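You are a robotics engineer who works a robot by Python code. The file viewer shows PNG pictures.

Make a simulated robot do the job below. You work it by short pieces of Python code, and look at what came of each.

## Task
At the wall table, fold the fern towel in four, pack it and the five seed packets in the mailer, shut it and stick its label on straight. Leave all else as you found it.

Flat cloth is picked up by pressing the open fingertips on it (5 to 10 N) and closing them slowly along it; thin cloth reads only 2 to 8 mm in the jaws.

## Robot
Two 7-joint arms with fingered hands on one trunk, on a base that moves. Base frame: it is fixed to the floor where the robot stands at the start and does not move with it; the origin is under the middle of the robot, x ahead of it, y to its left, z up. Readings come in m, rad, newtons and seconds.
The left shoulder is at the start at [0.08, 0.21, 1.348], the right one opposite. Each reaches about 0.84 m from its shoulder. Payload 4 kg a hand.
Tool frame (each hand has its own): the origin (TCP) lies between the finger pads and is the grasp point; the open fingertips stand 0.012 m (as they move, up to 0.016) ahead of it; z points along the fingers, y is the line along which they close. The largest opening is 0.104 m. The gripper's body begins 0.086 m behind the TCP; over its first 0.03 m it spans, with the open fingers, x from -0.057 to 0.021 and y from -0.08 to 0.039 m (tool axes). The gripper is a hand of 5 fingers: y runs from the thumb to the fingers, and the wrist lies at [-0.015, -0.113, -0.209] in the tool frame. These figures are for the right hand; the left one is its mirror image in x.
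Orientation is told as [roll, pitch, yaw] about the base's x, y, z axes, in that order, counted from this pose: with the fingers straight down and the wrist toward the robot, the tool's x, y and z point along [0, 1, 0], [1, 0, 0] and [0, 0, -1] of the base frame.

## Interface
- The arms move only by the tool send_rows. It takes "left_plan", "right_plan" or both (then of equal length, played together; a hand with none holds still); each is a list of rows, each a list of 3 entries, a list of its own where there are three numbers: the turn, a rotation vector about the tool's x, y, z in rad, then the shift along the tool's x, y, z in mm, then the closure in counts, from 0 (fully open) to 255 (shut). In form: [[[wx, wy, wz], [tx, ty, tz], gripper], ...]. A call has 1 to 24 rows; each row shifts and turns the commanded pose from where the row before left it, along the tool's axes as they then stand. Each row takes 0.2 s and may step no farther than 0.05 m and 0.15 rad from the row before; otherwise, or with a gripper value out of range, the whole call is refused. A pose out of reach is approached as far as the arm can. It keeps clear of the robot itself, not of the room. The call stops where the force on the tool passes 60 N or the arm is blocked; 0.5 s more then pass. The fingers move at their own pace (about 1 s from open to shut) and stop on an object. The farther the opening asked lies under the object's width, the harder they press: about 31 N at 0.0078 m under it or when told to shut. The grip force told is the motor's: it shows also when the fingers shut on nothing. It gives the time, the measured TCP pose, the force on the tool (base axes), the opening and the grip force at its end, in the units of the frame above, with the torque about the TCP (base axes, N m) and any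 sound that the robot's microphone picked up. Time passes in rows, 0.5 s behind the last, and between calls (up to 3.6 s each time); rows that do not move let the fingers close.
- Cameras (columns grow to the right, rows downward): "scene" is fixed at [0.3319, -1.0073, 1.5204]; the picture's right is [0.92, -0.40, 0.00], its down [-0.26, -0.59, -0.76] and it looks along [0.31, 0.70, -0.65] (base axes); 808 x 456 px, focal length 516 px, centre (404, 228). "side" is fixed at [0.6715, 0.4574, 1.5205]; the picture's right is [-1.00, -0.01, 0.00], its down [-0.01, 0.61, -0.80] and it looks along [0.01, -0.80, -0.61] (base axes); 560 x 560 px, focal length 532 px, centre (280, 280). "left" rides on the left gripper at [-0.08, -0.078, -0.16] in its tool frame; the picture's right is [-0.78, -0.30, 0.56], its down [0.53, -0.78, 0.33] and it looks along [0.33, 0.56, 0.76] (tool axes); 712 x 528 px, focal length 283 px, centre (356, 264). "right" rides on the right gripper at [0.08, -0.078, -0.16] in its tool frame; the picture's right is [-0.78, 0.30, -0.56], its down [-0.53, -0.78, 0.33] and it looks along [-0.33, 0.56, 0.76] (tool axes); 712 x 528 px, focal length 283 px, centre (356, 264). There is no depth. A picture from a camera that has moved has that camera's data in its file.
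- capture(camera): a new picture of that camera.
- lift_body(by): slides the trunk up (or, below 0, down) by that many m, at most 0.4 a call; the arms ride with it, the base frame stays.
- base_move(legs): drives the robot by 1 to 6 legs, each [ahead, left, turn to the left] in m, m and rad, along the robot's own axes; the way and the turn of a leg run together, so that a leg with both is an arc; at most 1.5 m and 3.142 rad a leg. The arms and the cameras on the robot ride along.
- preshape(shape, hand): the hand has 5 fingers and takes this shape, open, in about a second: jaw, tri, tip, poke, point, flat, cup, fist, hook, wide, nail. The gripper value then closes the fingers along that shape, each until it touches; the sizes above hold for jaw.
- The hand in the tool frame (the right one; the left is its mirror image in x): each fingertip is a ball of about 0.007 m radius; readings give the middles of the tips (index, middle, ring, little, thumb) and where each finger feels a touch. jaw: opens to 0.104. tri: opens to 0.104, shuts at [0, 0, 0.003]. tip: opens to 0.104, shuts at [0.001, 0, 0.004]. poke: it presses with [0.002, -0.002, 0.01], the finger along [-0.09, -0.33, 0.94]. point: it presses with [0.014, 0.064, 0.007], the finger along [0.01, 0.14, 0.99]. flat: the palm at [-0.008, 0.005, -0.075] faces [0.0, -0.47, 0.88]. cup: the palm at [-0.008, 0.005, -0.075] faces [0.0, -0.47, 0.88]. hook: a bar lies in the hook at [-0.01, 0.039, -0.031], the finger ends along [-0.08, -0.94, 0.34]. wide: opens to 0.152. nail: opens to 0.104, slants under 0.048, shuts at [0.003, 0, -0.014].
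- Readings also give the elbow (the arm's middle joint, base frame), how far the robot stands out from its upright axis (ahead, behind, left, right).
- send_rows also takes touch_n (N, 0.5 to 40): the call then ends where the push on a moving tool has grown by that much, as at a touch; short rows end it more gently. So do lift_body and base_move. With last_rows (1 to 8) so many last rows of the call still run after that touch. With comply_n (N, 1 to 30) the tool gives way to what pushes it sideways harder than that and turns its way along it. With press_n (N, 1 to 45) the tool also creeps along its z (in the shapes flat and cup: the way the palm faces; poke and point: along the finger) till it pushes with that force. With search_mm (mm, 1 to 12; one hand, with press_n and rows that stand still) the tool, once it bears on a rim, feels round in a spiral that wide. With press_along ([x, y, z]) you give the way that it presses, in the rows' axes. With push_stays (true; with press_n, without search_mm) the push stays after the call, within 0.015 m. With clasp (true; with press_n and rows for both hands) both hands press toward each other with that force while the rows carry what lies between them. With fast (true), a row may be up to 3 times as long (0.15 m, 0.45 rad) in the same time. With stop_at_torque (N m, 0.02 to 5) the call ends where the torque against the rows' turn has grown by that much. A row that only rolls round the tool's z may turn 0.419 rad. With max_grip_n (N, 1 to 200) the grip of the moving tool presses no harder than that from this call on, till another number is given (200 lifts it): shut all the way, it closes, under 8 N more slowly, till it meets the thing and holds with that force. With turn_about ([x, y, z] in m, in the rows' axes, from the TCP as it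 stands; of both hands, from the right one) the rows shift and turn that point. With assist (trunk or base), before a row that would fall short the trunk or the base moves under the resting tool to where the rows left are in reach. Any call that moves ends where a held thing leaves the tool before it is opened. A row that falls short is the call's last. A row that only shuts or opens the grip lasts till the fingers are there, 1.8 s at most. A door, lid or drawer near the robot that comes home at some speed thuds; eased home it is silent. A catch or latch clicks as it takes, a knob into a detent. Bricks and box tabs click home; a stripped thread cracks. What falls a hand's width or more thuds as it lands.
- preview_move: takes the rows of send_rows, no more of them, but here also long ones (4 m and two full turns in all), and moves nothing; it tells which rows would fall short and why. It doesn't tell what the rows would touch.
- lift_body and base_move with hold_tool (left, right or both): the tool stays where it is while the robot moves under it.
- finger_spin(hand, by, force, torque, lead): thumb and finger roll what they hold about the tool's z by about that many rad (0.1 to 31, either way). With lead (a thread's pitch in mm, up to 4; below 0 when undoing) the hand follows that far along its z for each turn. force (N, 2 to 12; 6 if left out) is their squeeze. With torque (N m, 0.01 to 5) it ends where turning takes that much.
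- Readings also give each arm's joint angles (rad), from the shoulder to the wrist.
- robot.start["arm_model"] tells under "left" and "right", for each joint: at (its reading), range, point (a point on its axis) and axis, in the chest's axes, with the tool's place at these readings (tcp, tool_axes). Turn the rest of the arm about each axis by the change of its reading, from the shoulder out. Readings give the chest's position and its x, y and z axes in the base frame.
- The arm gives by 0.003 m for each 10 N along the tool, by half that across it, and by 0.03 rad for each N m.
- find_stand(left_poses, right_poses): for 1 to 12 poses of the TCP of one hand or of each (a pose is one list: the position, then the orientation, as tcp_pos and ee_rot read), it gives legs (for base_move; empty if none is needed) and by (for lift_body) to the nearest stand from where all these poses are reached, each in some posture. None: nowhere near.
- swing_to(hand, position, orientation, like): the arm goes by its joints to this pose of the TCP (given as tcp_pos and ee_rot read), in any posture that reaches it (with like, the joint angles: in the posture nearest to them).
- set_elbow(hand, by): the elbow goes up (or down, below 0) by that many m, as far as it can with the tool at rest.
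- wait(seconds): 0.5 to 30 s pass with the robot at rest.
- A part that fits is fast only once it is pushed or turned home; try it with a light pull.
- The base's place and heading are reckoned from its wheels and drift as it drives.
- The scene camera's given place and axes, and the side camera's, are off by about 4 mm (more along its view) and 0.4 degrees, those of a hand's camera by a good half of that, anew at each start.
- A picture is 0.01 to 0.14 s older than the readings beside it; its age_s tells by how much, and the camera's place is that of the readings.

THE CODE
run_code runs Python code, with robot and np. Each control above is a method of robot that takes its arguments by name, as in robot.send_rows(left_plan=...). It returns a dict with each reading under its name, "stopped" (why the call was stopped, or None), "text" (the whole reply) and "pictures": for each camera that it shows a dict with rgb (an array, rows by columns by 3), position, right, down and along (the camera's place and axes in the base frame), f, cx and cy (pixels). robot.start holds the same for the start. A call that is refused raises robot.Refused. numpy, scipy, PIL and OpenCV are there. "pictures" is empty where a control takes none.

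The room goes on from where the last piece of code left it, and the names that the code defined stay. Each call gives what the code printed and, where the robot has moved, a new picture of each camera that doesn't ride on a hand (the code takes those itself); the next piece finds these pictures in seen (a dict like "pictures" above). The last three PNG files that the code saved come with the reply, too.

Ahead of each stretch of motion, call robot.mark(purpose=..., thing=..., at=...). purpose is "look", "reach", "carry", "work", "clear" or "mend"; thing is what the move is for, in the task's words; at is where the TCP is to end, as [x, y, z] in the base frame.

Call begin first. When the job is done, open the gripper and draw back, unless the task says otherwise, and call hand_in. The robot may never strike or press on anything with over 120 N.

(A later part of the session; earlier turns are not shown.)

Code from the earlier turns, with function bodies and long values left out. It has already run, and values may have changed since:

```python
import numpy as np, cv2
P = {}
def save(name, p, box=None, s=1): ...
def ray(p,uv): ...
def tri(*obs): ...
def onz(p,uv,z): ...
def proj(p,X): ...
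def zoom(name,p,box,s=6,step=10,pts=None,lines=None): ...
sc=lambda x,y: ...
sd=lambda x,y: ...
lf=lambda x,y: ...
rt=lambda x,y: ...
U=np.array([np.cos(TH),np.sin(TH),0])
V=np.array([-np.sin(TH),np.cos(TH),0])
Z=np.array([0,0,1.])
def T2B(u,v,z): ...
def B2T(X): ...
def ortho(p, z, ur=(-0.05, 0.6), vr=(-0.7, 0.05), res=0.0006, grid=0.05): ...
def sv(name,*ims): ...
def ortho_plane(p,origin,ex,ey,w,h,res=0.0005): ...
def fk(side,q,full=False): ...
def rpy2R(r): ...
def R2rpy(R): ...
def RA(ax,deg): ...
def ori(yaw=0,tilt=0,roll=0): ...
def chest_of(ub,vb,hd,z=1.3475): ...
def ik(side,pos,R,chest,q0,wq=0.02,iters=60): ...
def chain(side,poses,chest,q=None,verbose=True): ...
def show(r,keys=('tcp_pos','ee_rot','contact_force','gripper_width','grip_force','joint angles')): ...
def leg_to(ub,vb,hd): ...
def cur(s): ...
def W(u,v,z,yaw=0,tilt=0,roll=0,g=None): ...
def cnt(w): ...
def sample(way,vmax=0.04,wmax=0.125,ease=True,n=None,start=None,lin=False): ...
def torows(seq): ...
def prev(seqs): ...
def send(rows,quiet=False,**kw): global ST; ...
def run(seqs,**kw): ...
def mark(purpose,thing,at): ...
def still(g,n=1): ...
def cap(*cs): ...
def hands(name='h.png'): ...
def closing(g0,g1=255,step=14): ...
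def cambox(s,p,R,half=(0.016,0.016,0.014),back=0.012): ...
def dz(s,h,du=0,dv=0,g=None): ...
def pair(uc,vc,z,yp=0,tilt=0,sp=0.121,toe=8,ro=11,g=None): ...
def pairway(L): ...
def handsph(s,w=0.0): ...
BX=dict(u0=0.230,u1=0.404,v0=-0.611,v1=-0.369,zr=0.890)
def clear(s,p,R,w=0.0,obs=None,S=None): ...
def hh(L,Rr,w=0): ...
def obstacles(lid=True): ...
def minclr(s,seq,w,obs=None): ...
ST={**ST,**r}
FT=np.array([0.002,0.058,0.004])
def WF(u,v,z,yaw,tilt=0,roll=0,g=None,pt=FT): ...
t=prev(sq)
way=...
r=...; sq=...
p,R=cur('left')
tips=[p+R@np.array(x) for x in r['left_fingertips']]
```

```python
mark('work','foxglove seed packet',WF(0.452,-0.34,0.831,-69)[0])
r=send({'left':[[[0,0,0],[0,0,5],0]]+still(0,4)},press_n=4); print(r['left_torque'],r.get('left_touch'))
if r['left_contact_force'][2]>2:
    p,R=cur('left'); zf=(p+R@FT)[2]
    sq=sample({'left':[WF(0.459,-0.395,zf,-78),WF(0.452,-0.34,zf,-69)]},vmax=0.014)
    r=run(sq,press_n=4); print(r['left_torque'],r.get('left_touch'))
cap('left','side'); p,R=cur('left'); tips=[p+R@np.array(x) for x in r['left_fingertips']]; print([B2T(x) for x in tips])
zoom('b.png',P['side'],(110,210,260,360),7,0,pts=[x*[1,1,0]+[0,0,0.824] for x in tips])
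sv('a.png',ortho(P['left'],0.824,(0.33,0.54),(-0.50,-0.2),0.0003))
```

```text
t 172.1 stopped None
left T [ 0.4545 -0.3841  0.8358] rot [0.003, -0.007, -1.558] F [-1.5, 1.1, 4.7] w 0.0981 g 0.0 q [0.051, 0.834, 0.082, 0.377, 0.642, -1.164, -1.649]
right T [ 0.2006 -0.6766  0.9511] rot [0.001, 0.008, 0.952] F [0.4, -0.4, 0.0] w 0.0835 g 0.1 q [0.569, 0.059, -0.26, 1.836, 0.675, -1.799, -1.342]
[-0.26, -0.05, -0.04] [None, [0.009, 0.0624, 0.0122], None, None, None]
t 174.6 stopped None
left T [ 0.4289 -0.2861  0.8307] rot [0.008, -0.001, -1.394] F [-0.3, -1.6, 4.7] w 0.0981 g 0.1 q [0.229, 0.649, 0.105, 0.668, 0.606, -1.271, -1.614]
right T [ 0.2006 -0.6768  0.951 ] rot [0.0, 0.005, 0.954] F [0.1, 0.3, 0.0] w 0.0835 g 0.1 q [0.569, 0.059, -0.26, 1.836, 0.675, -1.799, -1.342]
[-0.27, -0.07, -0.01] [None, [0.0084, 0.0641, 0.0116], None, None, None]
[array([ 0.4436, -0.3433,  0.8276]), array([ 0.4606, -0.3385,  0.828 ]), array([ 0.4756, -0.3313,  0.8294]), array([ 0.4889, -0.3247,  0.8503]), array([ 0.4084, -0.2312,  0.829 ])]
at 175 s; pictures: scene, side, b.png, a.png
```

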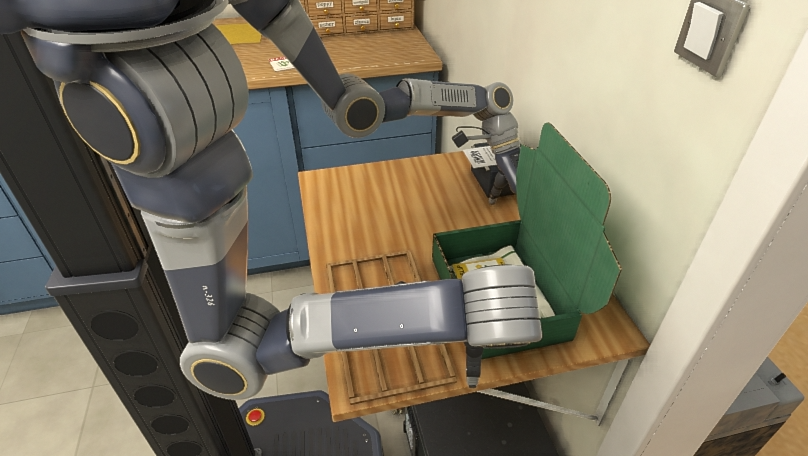

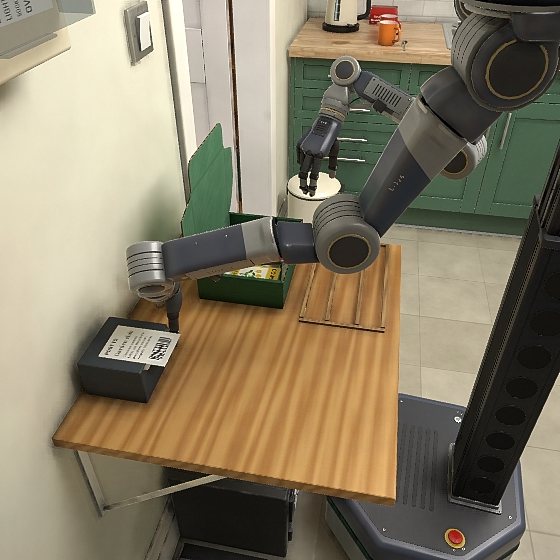

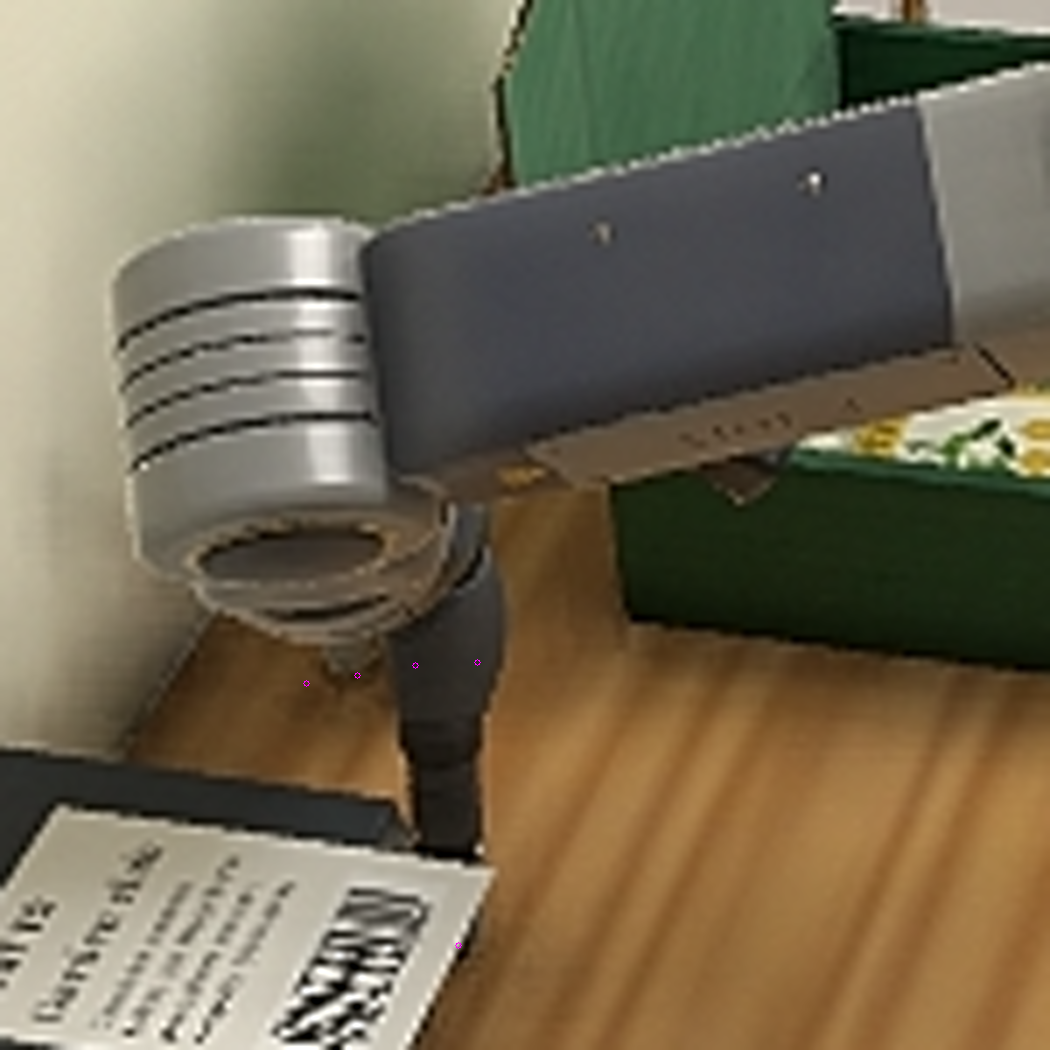

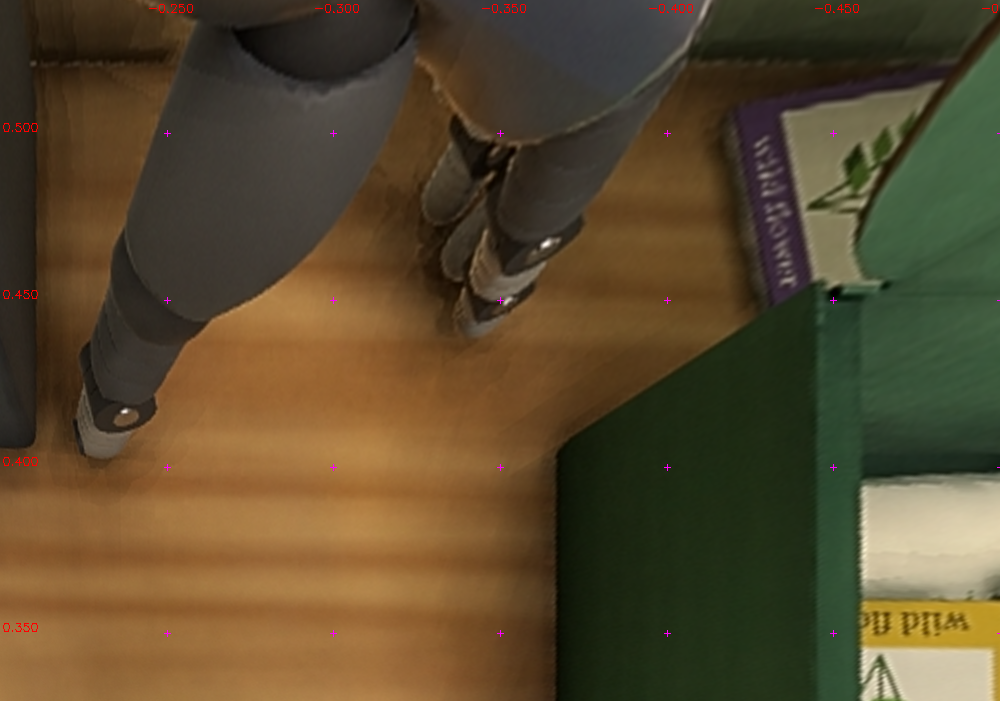

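```python
mark('mend','foxglove seed packet',T2B(0.449,-0.378,0.818))
p,R=cur('left')
sq=sample({'left':[(p+0.012*Z-0.008*V+0.003*U,R,0),W(0.449,-0.376,0.843,-80,0,0)]},vmax=0.025)
print(minclr('left',sq['left'],0.104))
r=run(sq)
if not r['stopped']:
    r=robot.preshape(shape='wide',hand='left'); ST={**ST,**r}; show(r); print(r['left_fingertips'])
    p,R=cur('left'); tips=[p+R@np.array(x) for x in r['left_fingertips']]; print([B2T(x) for x in tips])
    sq=sample({'left':[W(0.449,-0.376,0.815,-80,0,0)]}); prev(sq)
    cap('side');zoom('b.png',P['side'],(110,190,260,340),7,0,pts=[x*[1,1,0]+[0,0,0.824] for x in tips])
```

```text
printer:0.010/21 printer:0.016/21 dust3:0.011/29 dust3:0.009/30 dust3:0.009/30 wall:0.011/17 dust3:0.010/32
t 176.3 stopped None
left T [ 0.4488 -0.3745  0.8402] rot [-0.007, 0.007, -1.573] F [0.3, 0.3, 0.2] w 0.0974 g 0.1 q [0.065, 0.815, 0.065, 0.433, 0.628, -1.215, -1.63]
right T [ 0.2008 -0.6767  0.951 ] rot [0.0, 0.005, 0.954] F [-0.1, 0.0, 0.4] w 0.0835 g 0.2 q [0.571, 0.058, -0.26, 1.838, 0.675, -1.799, -1.342]
t 177.5 stopped None
left T [ 0.4484 -0.3743  0.8401] rot [-0.008, 0.006, -1.573] F [-0.3, -0.5, 0.0] w 0.1503 g 0.1 q [0.065, 0.813, 0.065, 0.435, 0.63, -1.216, -1.632]
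right T [ 0.2008 -0.6766  0.951 ] rot [-0.001, 0.006, 0.953] F [0.1, 0.4, -0.5] w 0.0835 g 0.0 q [0.569, 0.058, -0.26, 1.838, 0.675, -1.799, -1.342]
[[-0.0061, 0.0824, -0.0124], [0.0106, 0.0815, -0.012], [0.028, 0.0812, -0.0153], [0.0445, 0.074, -0.0342], [-0.0004, -0.083, -0.0143]]
[array([ 0.4572, -0.4565,  0.8521]), array([ 0.4735, -0.4527,  0.8515]), array([ 0.4906, -0.4493,  0.8547]), array([ 0.5057, -0.4393,  0.8735]), array([ 0.4334, -0.2928,  0.8549])]
preview 2 rows: every row is in reach
at 177 s; pictures: scene, side, b.png
```

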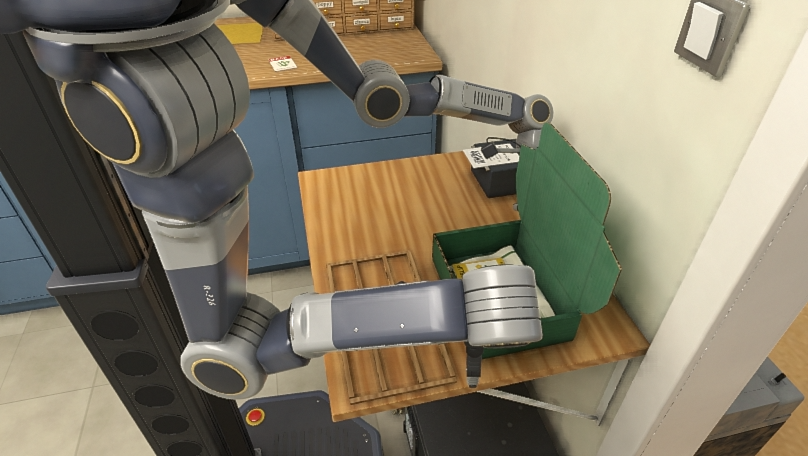

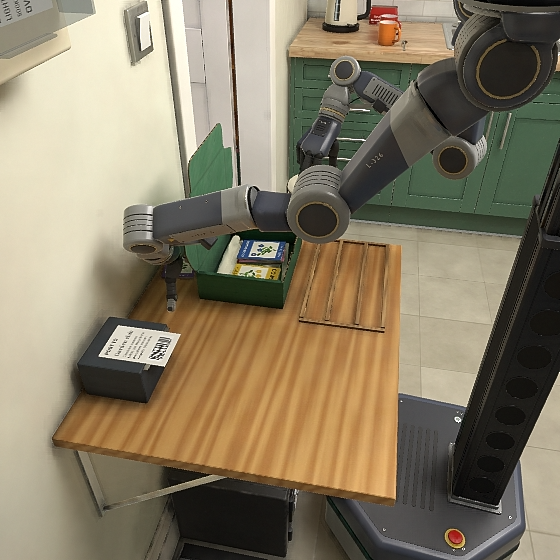

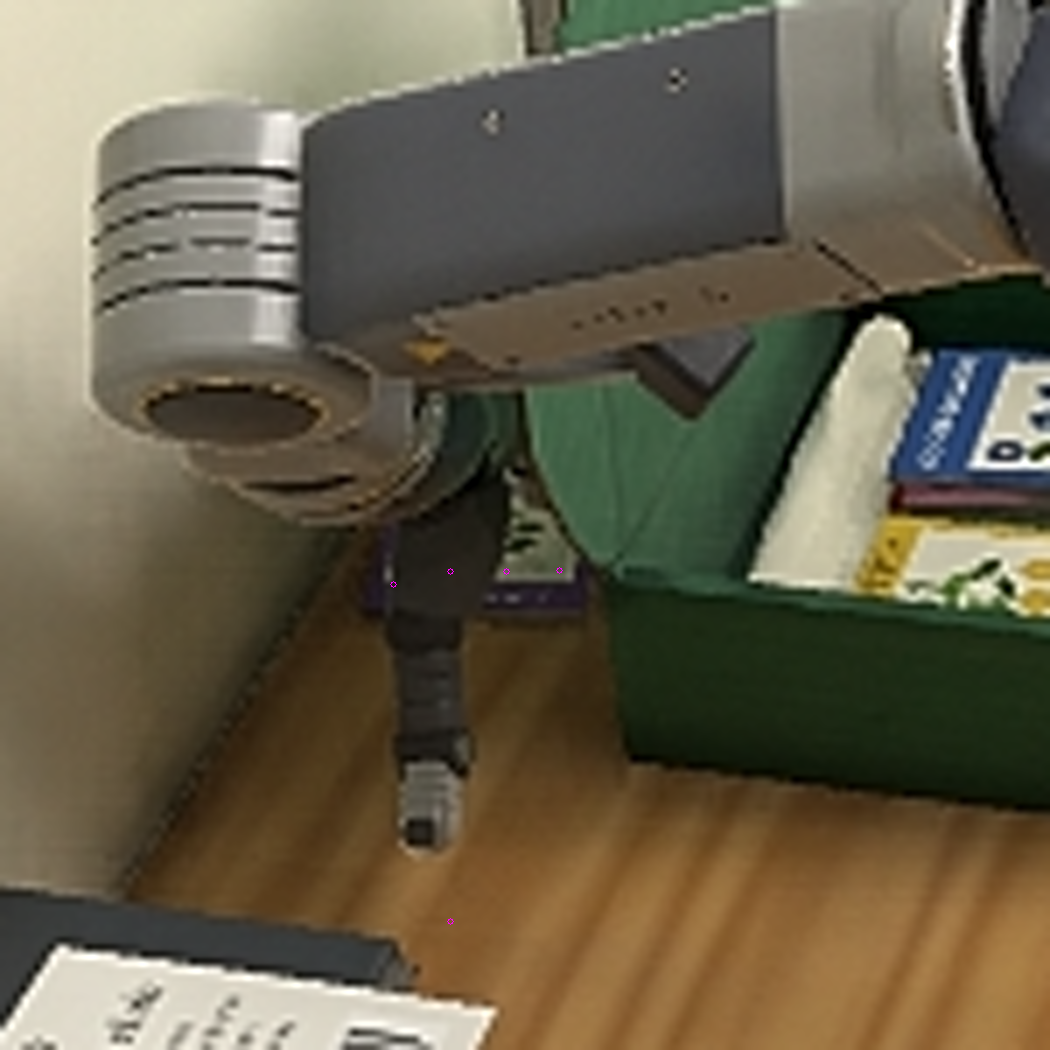

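```python
FW=np.array([0.002,0.082,-0.012])
sq=sample({'left':[WF(0.466,-0.459,0.833,-80,1.0,0,pt=FW)]},n=3)
r=send({'left':torows(sq['left'])+still(0,4)},press_n=4); print(r['left_torque'],r.get('left_touch'),r['left_fingertips'])
```

```text
t 179.4 stopped None
left T [ 0.4511 -0.3804  0.816 ] rot [0.003, -0.028, -1.579] F [-0.4, 0.4, 4.4] w 0.1515 g 0.0 q [0.073, 0.894, 0.099, 0.19, 0.677, -1.094, -1.777]
right T [ 0.2006 -0.6765  0.9511] rot [-0.003, 0.006, 0.953] F [-0.3, 1.5, 0.1] w 0.0835 g 0.1 q [0.569, 0.059, -0.26, 1.836, 0.675, -1.799, -1.342]
[-0.41, 0.0, -0.01] [None, [0.009, 0.0889, -0.0074], None, None, None] [[-0.0061, 0.0819, -0.0133], [0.0113, 0.0837, -0.014], [0.0277, 0.0831, -0.0174], [0.0452, 0.0769, -0.0357], [0.0006, -0.0832, -0.0151]]
at 179 s; pictures: scene, side
```

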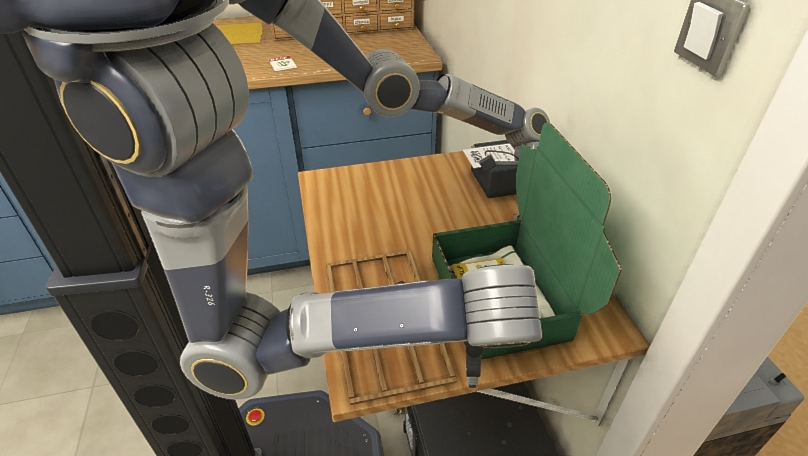

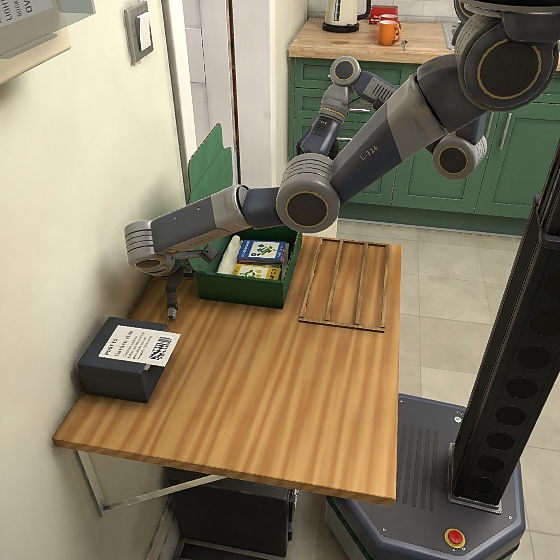

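```python
r=send({'left':still(0,4)},press_n=9); print(r['left_torque'],r.get('left_touch'),r['left_fingertips'])
cap('side'); A=zoom(None,P['side'],(140,230,220,320),9,0)
r=send({'left':[[[0,0,0],[-0.3,-5,0],0]]*4},press_n=9); print(r['left_torque'],r.get('left_touch'),r['left_fingertips'],r.get('left_mean force'))
cap('side'); sv('a.png',A,zoom(None,P['side'],(140,230,220,320),9,0))
```

```text
t 180.4 stopped None
left T [ 0.4519 -0.3792  0.8138] rot [0.007, -0.037, -1.581] F [-0.6, -0.6, 8.0] w 0.1517 g 0.1 q [0.077, 0.909, 0.106, 0.154, 0.686, -1.079, -1.803]
right T [ 0.2    -0.6791  0.9514] rot [-0.002, 0.005, 0.953] F [0.7, 1.0, 0.2] w 0.0835 g 0.1 q [0.569, 0.059, -0.26, 1.836, 0.675, -1.799, -1.342]
[-0.6, -0.04, 0.0] [[-0.0061, 0.0821, -0.0075], [0.0081, 0.0879, -0.0076], None, None, [0.0001, -0.0841, -0.0092]] [[-0.0061, 0.0819, -0.0133], [0.0113, 0.0837, -0.014], [0.0277, 0.0831, -0.0174], [0.0453, 0.0767, -0.0367], [0.0001, -0.0839, -0.0166]]
t 181.7 stopped None
left T [ 0.4484 -0.3619  0.8147] rot [0.009, -0.036, -1.58] F [-0.1, -2.6, 9.8] w 0.1517 g 0.0 q [0.108, 0.876, 0.099, 0.215, 0.679, -1.121, -1.806]
right T [ 0.1996 -0.6783  0.9515] rot [-0.002, 0.005, 0.953] F [0.5, -0.3, -0.6] w 0.0835 g 0.0 q [0.569, 0.059, -0.26, 1.834, 0.675, -1.799, -1.342]
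[-0.53, -0.06, 0.0] [None, [0.0088, 0.0892, -0.0078], None, None, [-0.0002, -0.0839, -0.0075]] [[-0.0053, 0.0823, -0.0141], [0.0111, 0.0847, -0.0139], [0.0277, 0.0831, -0.0174], [0.0453, 0.0767, -0.0367], [-0.0001, -0.0835, -0.0152]] None
at 182 s; pictures: scene, side, a.png
```

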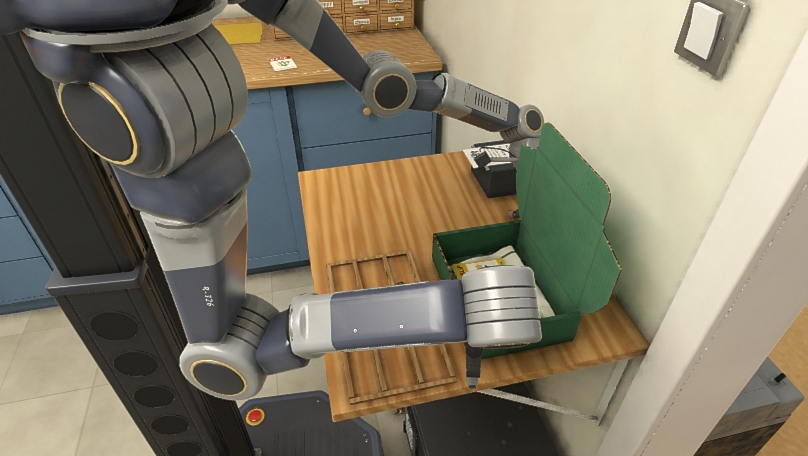

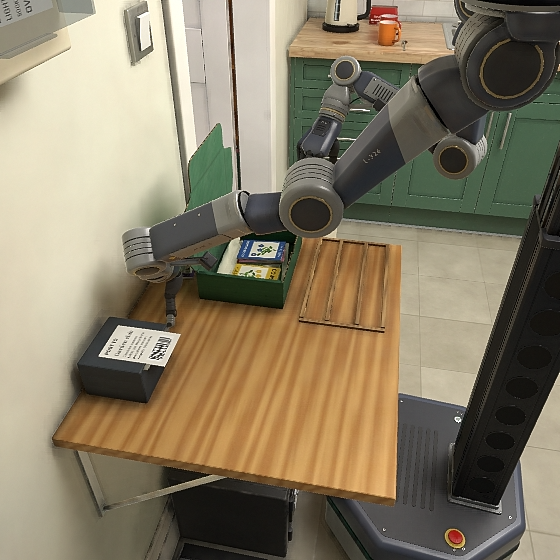

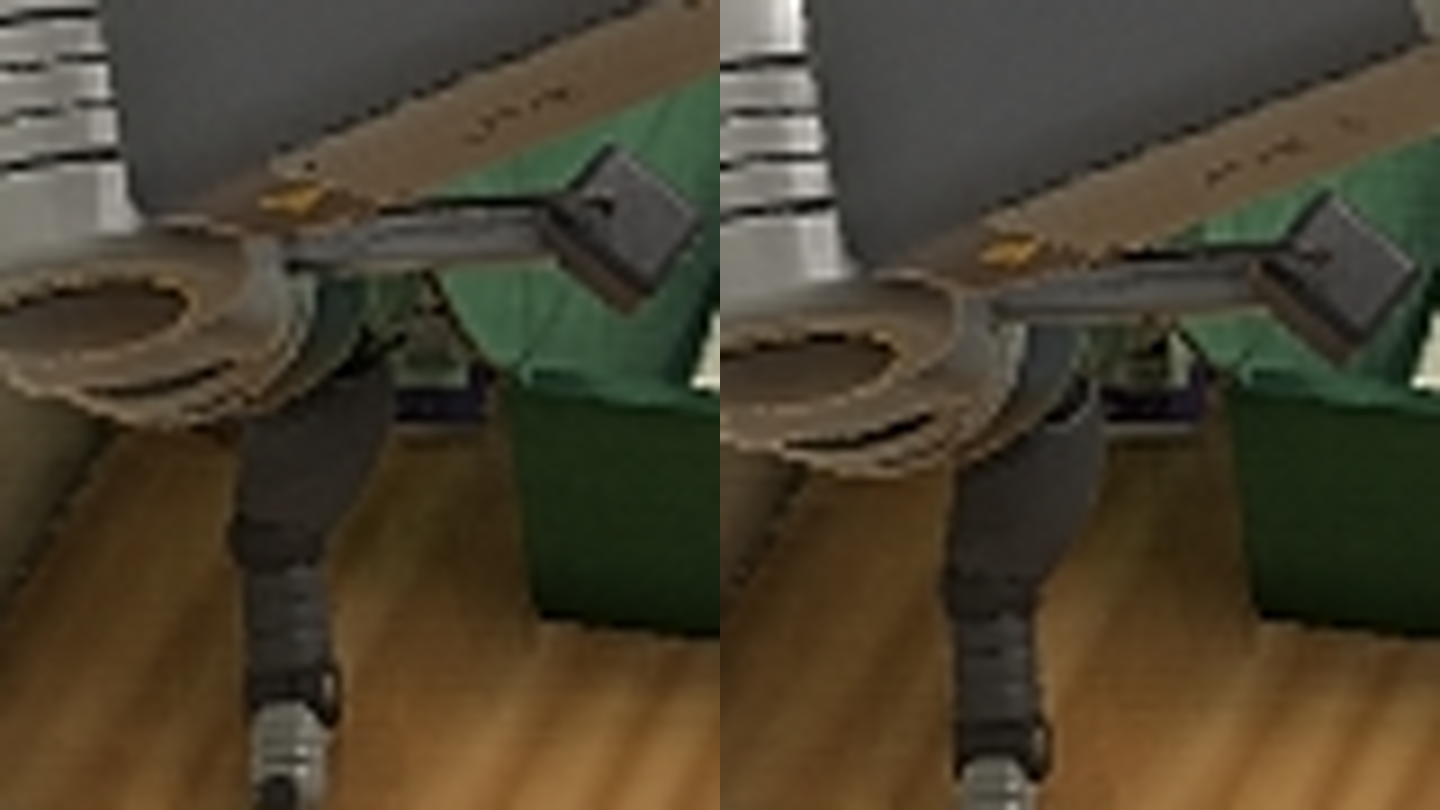

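```python
rows=[[[0.003,0.018,0],[0.6,4,-0.5],0]]*3+still(0,3)
r=send({'left':rows},press_n=4); print(r['left_torque'],r.get('left_touch'),r['left_fingertips'])
cap('side'); A=zoom(None,P['side'],(140,230,220,320),9,0)
if r.get('left_touch') and r['left_touch'][0] and not r['left_touch'][1]:
    r=send({'left':[[[0,0,0],[-0.3,-6,0],0]]*4},press_n=4); print(r['left_torque'],r.get('left_touch'),r['left_fingertips'])
cap('side'); sv('a.png',A,zoom(None,P['side'],(140,230,220,320),9,0))
```

```text
t 183.4 stopped None
left T [ 0.4501 -0.3706  0.8167] rot [0.058, -0.017, -1.578] F [0.2, 1.1, 2.8] w 0.1511 g 0.3 q [0.072, 0.787, 0.089, 0.391, 0.661, -1.126, -1.747]
right T [ 0.2009 -0.6774  0.9519] rot [-0.001, 0.008, 0.954] F [0.3, -0.1, -0.5] w 0.0835 g 0.0 q [0.569, 0.059, -0.26, 1.836, 0.675, -1.799, -1.34]
[-0.23, 0.01, 0.02] [None, [0.007, 0.086, -0.0056], None, None, None] [[-0.0061, 0.082, -0.0142], [0.0119, 0.0831, -0.0123], [0.0277, 0.0831, -0.0174], [0.0463, 0.0774, -0.0366], [-0.0001, -0.0835, -0.0152]]
at 183 s; pictures: scene, side, a.png
```

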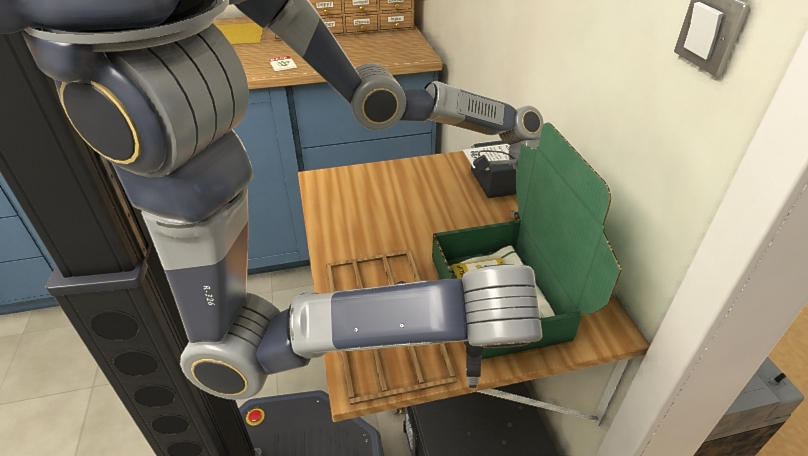

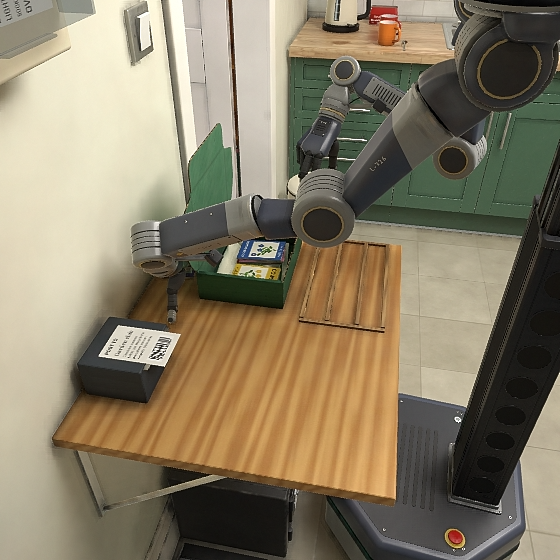

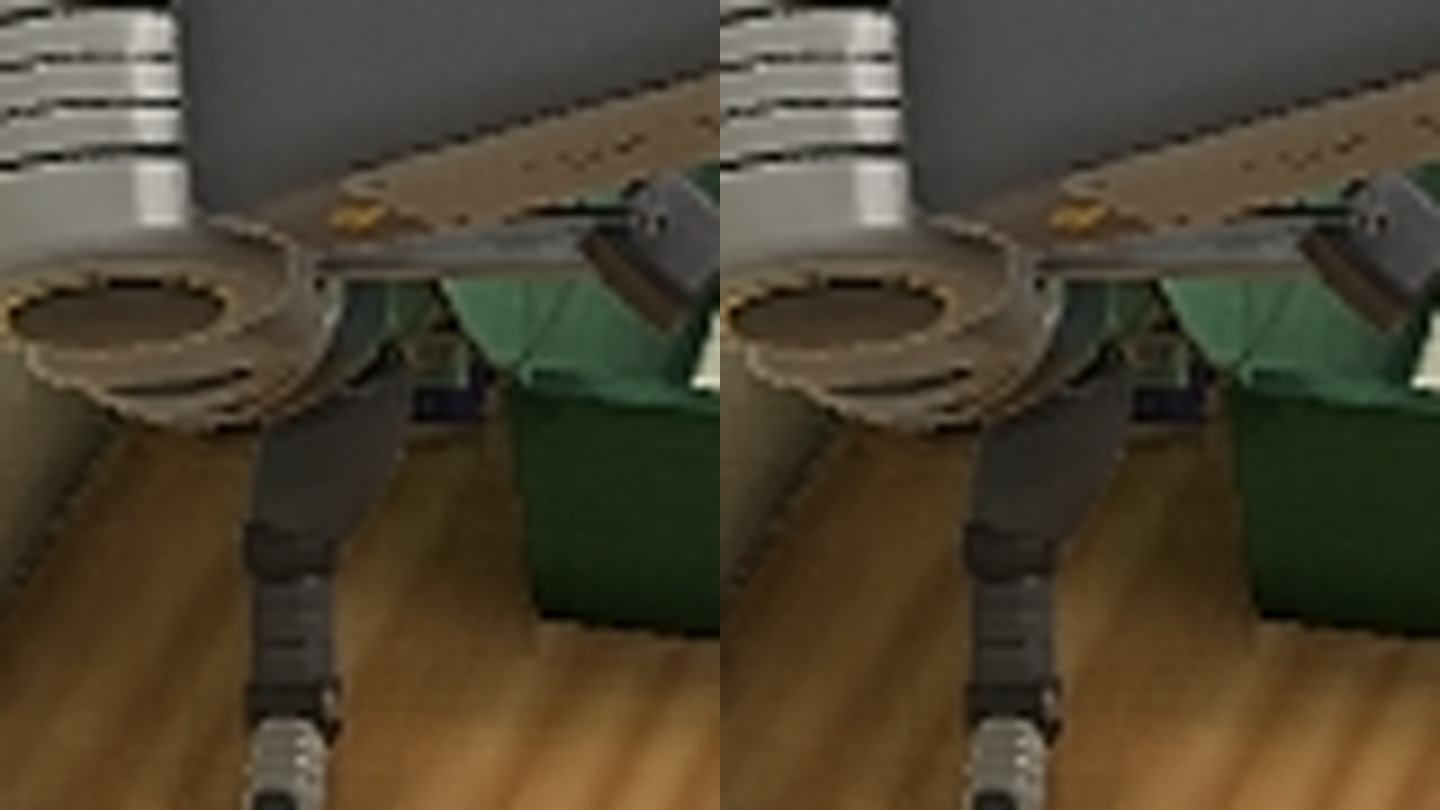

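```python
rows=[[[0,0.031,0],[1.6,0,0],0]]*3+still(0,3)
r=send({'left':rows},press_n=3.5); print(r['left_torque'],r.get('left_touch'),r['left_fingertips'])
cap('side'); A=zoom(None,P['side'],(140,230,220,320),9,0)
if r.get('left_touch') and r['left_touch'][0] and not r['left_touch'][1]:
    r=send({'left':[[[0,0,0],[-0.3,-6,0],0]]*4},press_n=3.5); print(r['left_torque'],r.get('left_touch'),r['left_fingertips'])
cap('side'); sv('a.png',A,zoom(None,P['side'],(140,230,220,320),9,0))
```

```text
t 184.7 stopped None
left T [ 0.4531 -0.371   0.8167] rot [0.149, -0.012, -1.583] F [-0.7, 0.3, 2.4] w 0.1521 g 0.0 q [0.056, 0.705, 0.087, 0.524, 0.661, -1.089, -1.768]
right T [ 0.2007 -0.6774  0.9518] rot [-0.002, 0.005, 0.953] F [-0.1, 0.1, 0.5] w 0.0835 g 0.1 q [0.569, 0.059, -0.26, 1.836, 0.675, -1.799, -1.342]
[-0.2, -0.04, -0.07] [[-0.0075, 0.0827, -0.0091], [0.0066, 0.0874, -0.0061], None, None, None] [[-0.006, 0.0831, -0.0153], [0.0111, 0.0837, -0.0137], [0.0277, 0.0831, -0.0174], [0.0463, 0.0774, -0.0366], [-0.0001, -0.0835, -0.0152]]
at 185 s; pictures: scene, side, a.png
```

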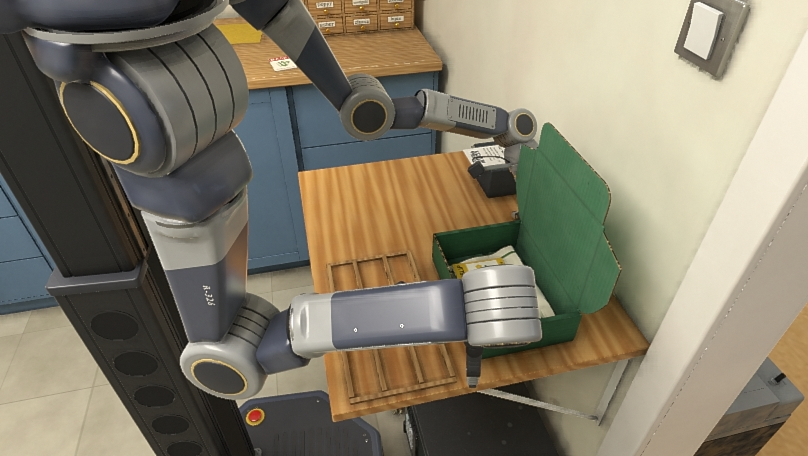

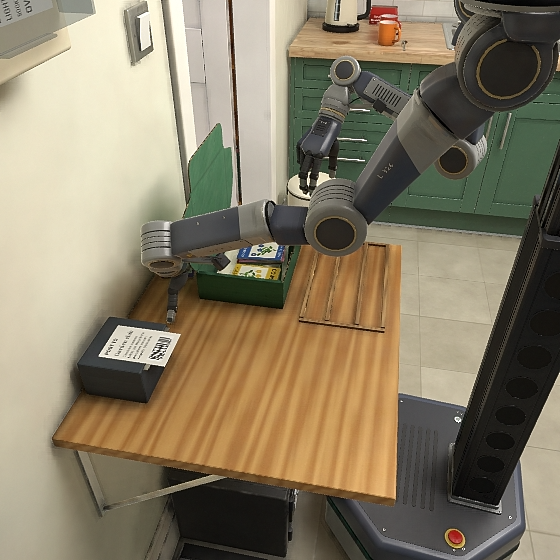

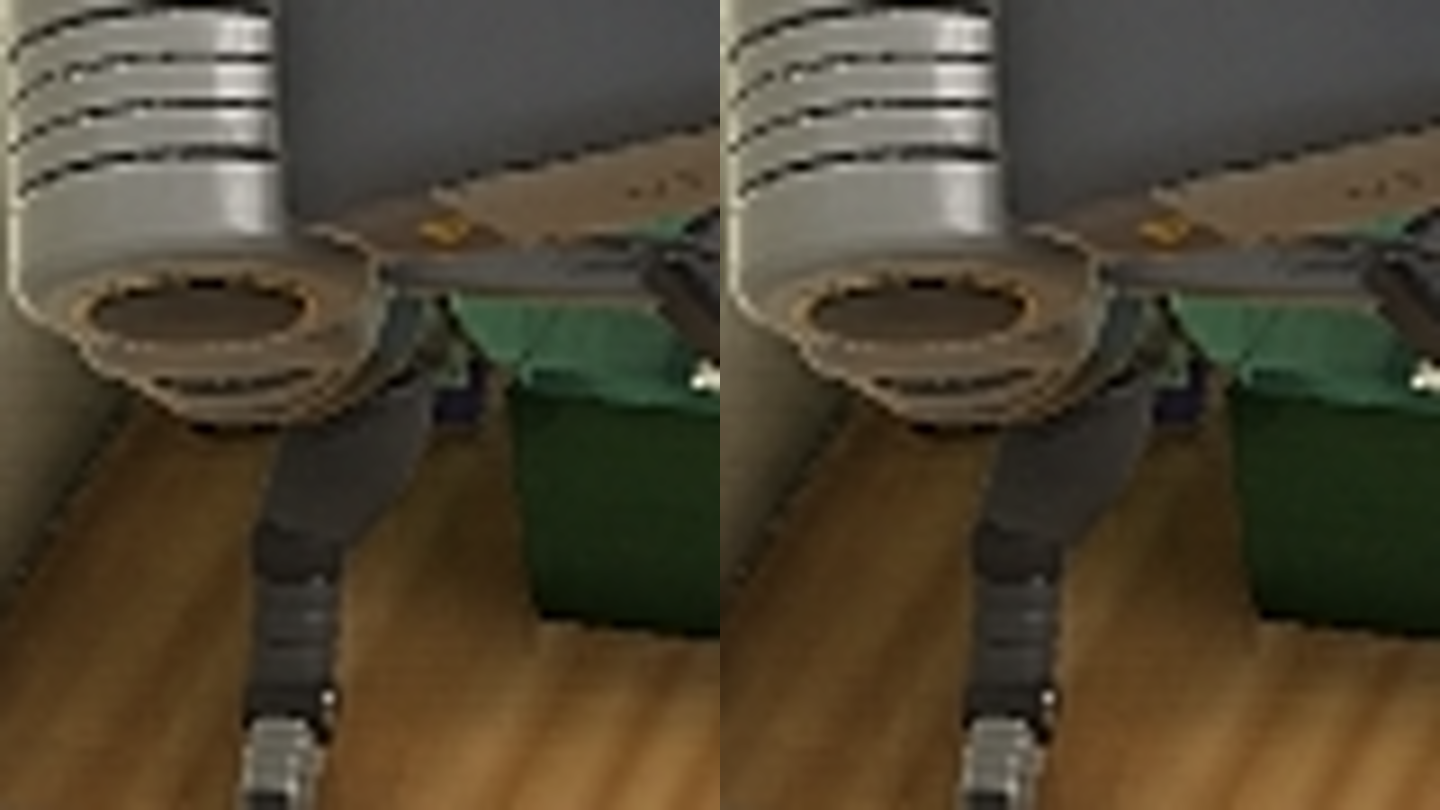

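```python
rows=[[[0,0.025,0],[0.1,-1,0],0]]*2+[[[0,0.005,0],[0,-6,0],0]]*4
r=send({'left':rows},press_n=3.5); print(r['left_torque'],r.get('left_touch'),r['left_fingertips'])
cap('side','left'); sv('a.png',A,zoom(None,P['side'],(140,230,220,320),9,0))
sv('b.png',ortho(P['left'],0.824,(0.33,0.54),(-0.50,-0.2),0.0003))
```

```text
t 186.3 stopped None
left T [ 0.45   -0.3459  0.8149] rot [0.213, -0.018, -1.575] F [0.4, -0.3, 2.9] w 0.1521 g 0.1 q [0.099, 0.625, 0.096, 0.641, 0.674, -1.098, -1.831]
right T [ 0.2007 -0.6774  0.9518] rot [-0.002, 0.005, 0.953] F [0.6, -0.9, -0.1] w 0.0835 g 0.1 q [0.569, 0.059, -0.26, 1.836, 0.675, -1.799, -1.342]
[-0.28, -0.01, 0.0] [[-0.0069, 0.0845, -0.0082], [0.0069, 0.0873, -0.0051], None, None, None] [[-0.006, 0.0831, -0.0153], [0.011, 0.0827, -0.0129], [0.0277, 0.0831, -0.0174], [0.0463, 0.0774, -0.0366], [-0.0001, -0.0835, -0.0152]]
at 186 s; pictures: scene, side, a.png, b.png
```

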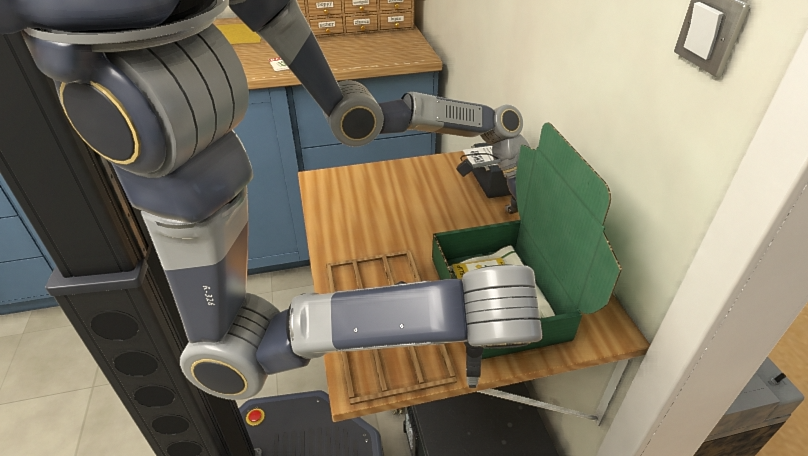

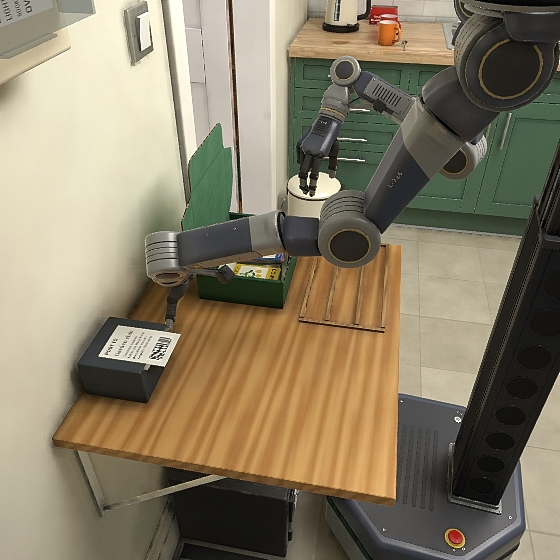

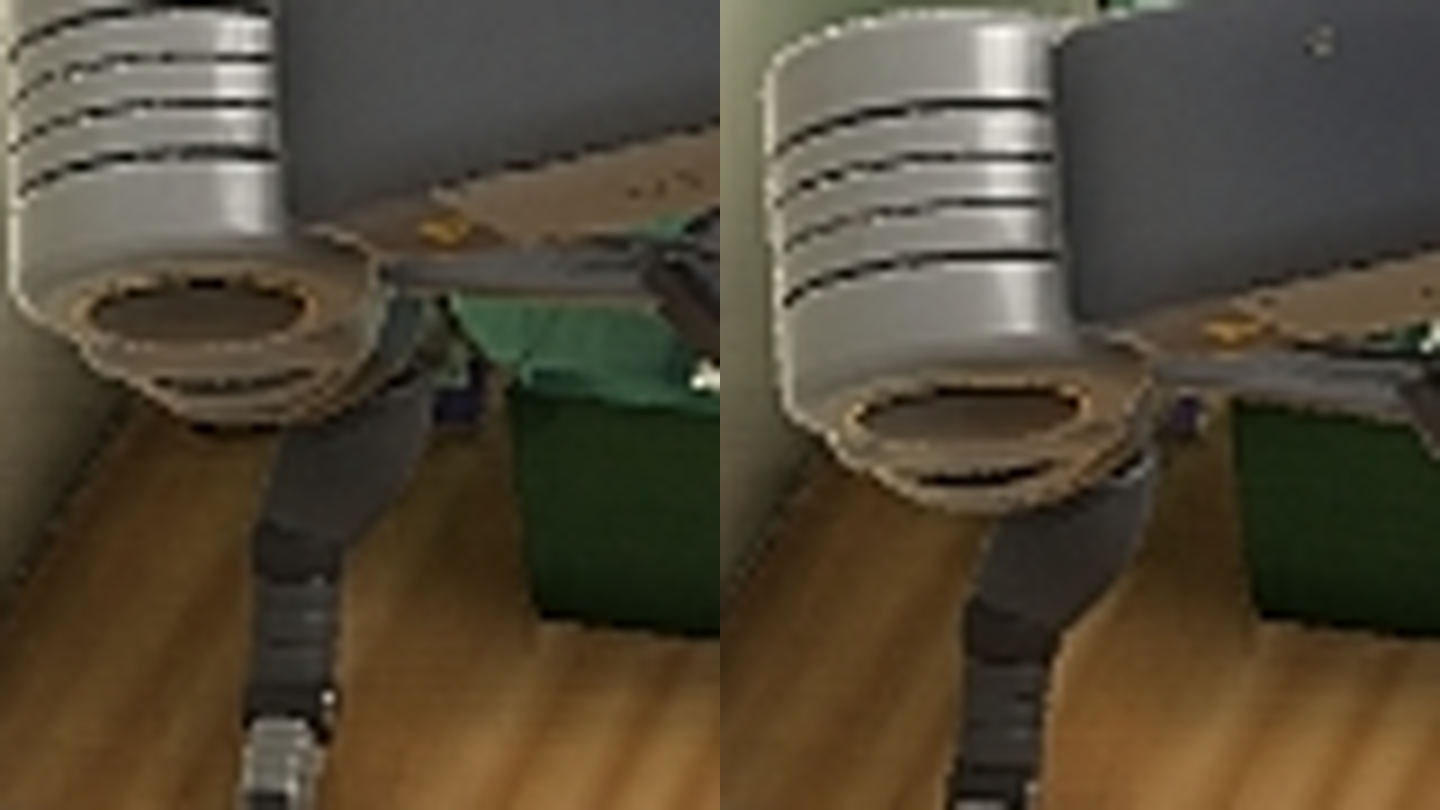

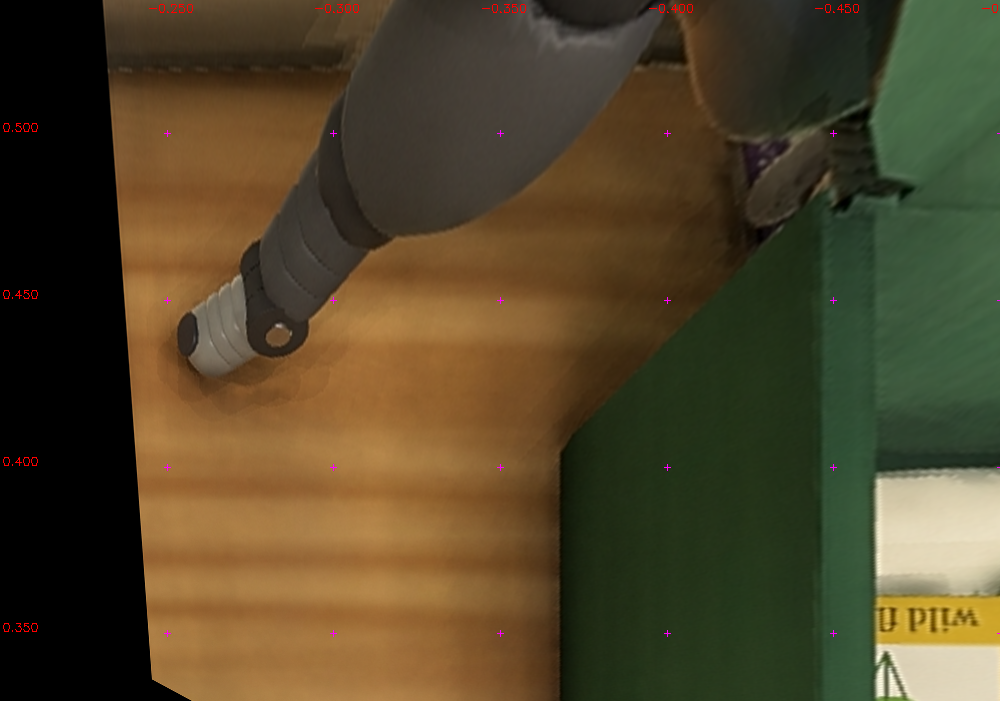

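```python
IW=np.array([-0.006,0.083,-0.015])
p,R=cur('left'); print(B2T(p+R@IW))
w1=WF(0.463,-0.434,0.835,-80,1.8,15,pt=IW); w2=WF(0.468,-0.443,0.8325,-80,1.8,18,pt=IW); print(B2T(w2[0]))
def widesph():
    S=handsph('left',0.104).copy()
    for i in range(4):
        S[5*i,:3]+=[0,0.024,-0.017]; S[5*i+1,:3]+=[0,0.02,-0.015]; S[5*i+2,:3]+=[0,0.012,-0.01]; S[5*i+3,:3]+=[0,0.006,-0.005]
    S[20,:3]+=[0,-0.023,-0.018]; S[21,:3]+=[0,-0.005,-0.015]; S[22,:3]+=[0,-0.003,-0.008]
    return S
print({k:v for k,v in clear('left',w2[0],w2[1],S=widesph()).items() if v[0]<0.02},{k:v for k,v in clear('left',p,R,S=widesph()).items() if v[0]<0.02})
sq=sample({'left':[w1,w2]},n=4)
r=run(sq,quiet=True)
r=send({'left':still(0,5)},press_n=3); print(r['left_torque'],r.get('left_touch'),r['left_fingertips'])
p,R=cur('left'); print(B2T(p+R@IW))
cap('side','left'); A=zoom(None,P['side'],(140,230,220,320),9,0)
```

```text
[ 0.4557 -0.429   0.8298]
[ 0.4638 -0.3599  0.8175]
{'back': (0.01, 29), 'lwall': (0.01, 29), 'wall': (0.006, 15), 'lid': (0.012, 29), 'dust0': (0.005, 30), 'dust1': (0.0, 30), 'dust2': (-0.0, 31), 'dust3': (-0.008, 31)} {'back': (0.012, 4), 'lwall': (0.012, 4), 'wall': (0.015, 15), 'lid': (0.015, 4), 'dust0': (0.004, 29), 'dust1': (0.004, 29), 'dust2': (0.0, 30), 'dust3': (-0.001, 31)}
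t 188.8 stopped None
left T [ 0.4625 -0.3601  0.816 ] rot [0.317, -0.024, -1.58] F [0.9, 0.6, 2.6] w 0.152 g 0.0 q [0.061, 0.592, 0.101, 0.675, 0.703, -1.004, -1.88]
right T [ 0.2008 -0.6773  0.9517] rot [-0.002, 0.006, 0.953] F [-0.2, -0.8, -1.2] w 0.0835 g 0.0 q [0.569, 0.059, -0.26, 1.836, 0.675, -1.799, -1.342]
[-0.23, 0.04, -0.01] [[-0.0087, 0.0858, -0.0096], None, None, None, None] [[-0.0061, 0.0833, -0.0145], [0.011, 0.0827, -0.0129], [0.0277, 0.0831, -0.0174], [0.0463, 0.0774, -0.0366], [-0.0001, -0.0835, -0.0152]]
[ 0.4665 -0.4434  0.8304]
at 189 s; pictures: scene, side
```

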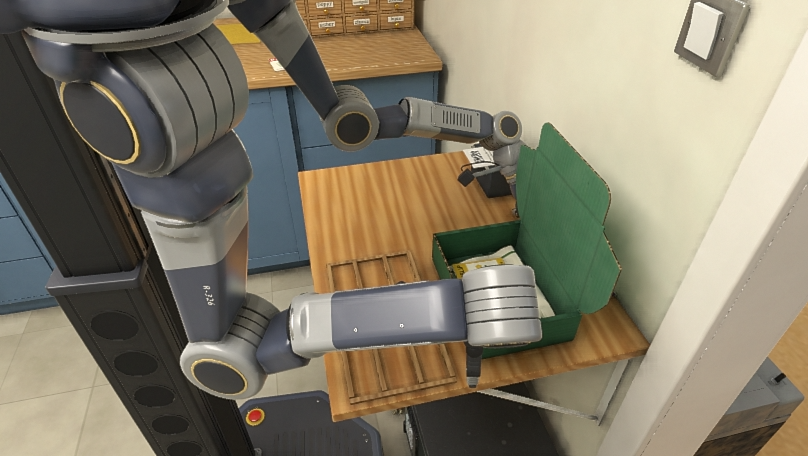

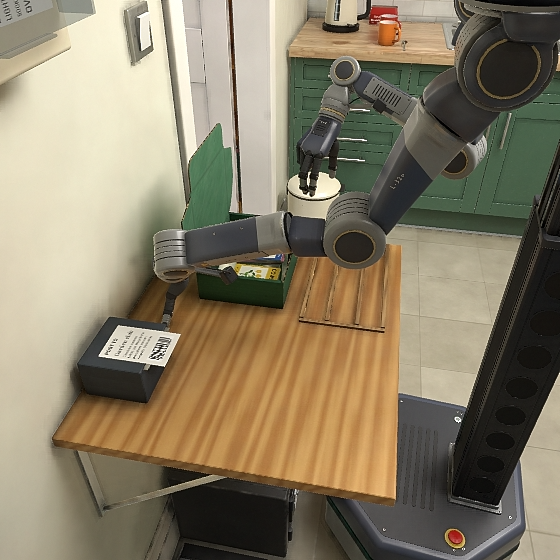

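```python
cap('scene','side','left','right')
sv('a.png',P['scene']['rgb'])
sv('b.png',P['side']['rgb'])
sv('h.png',P['left']['rgb'],P['right']['rgb'])
```

```text
at 189 s; pictures: a.png, b.png, h.png
```

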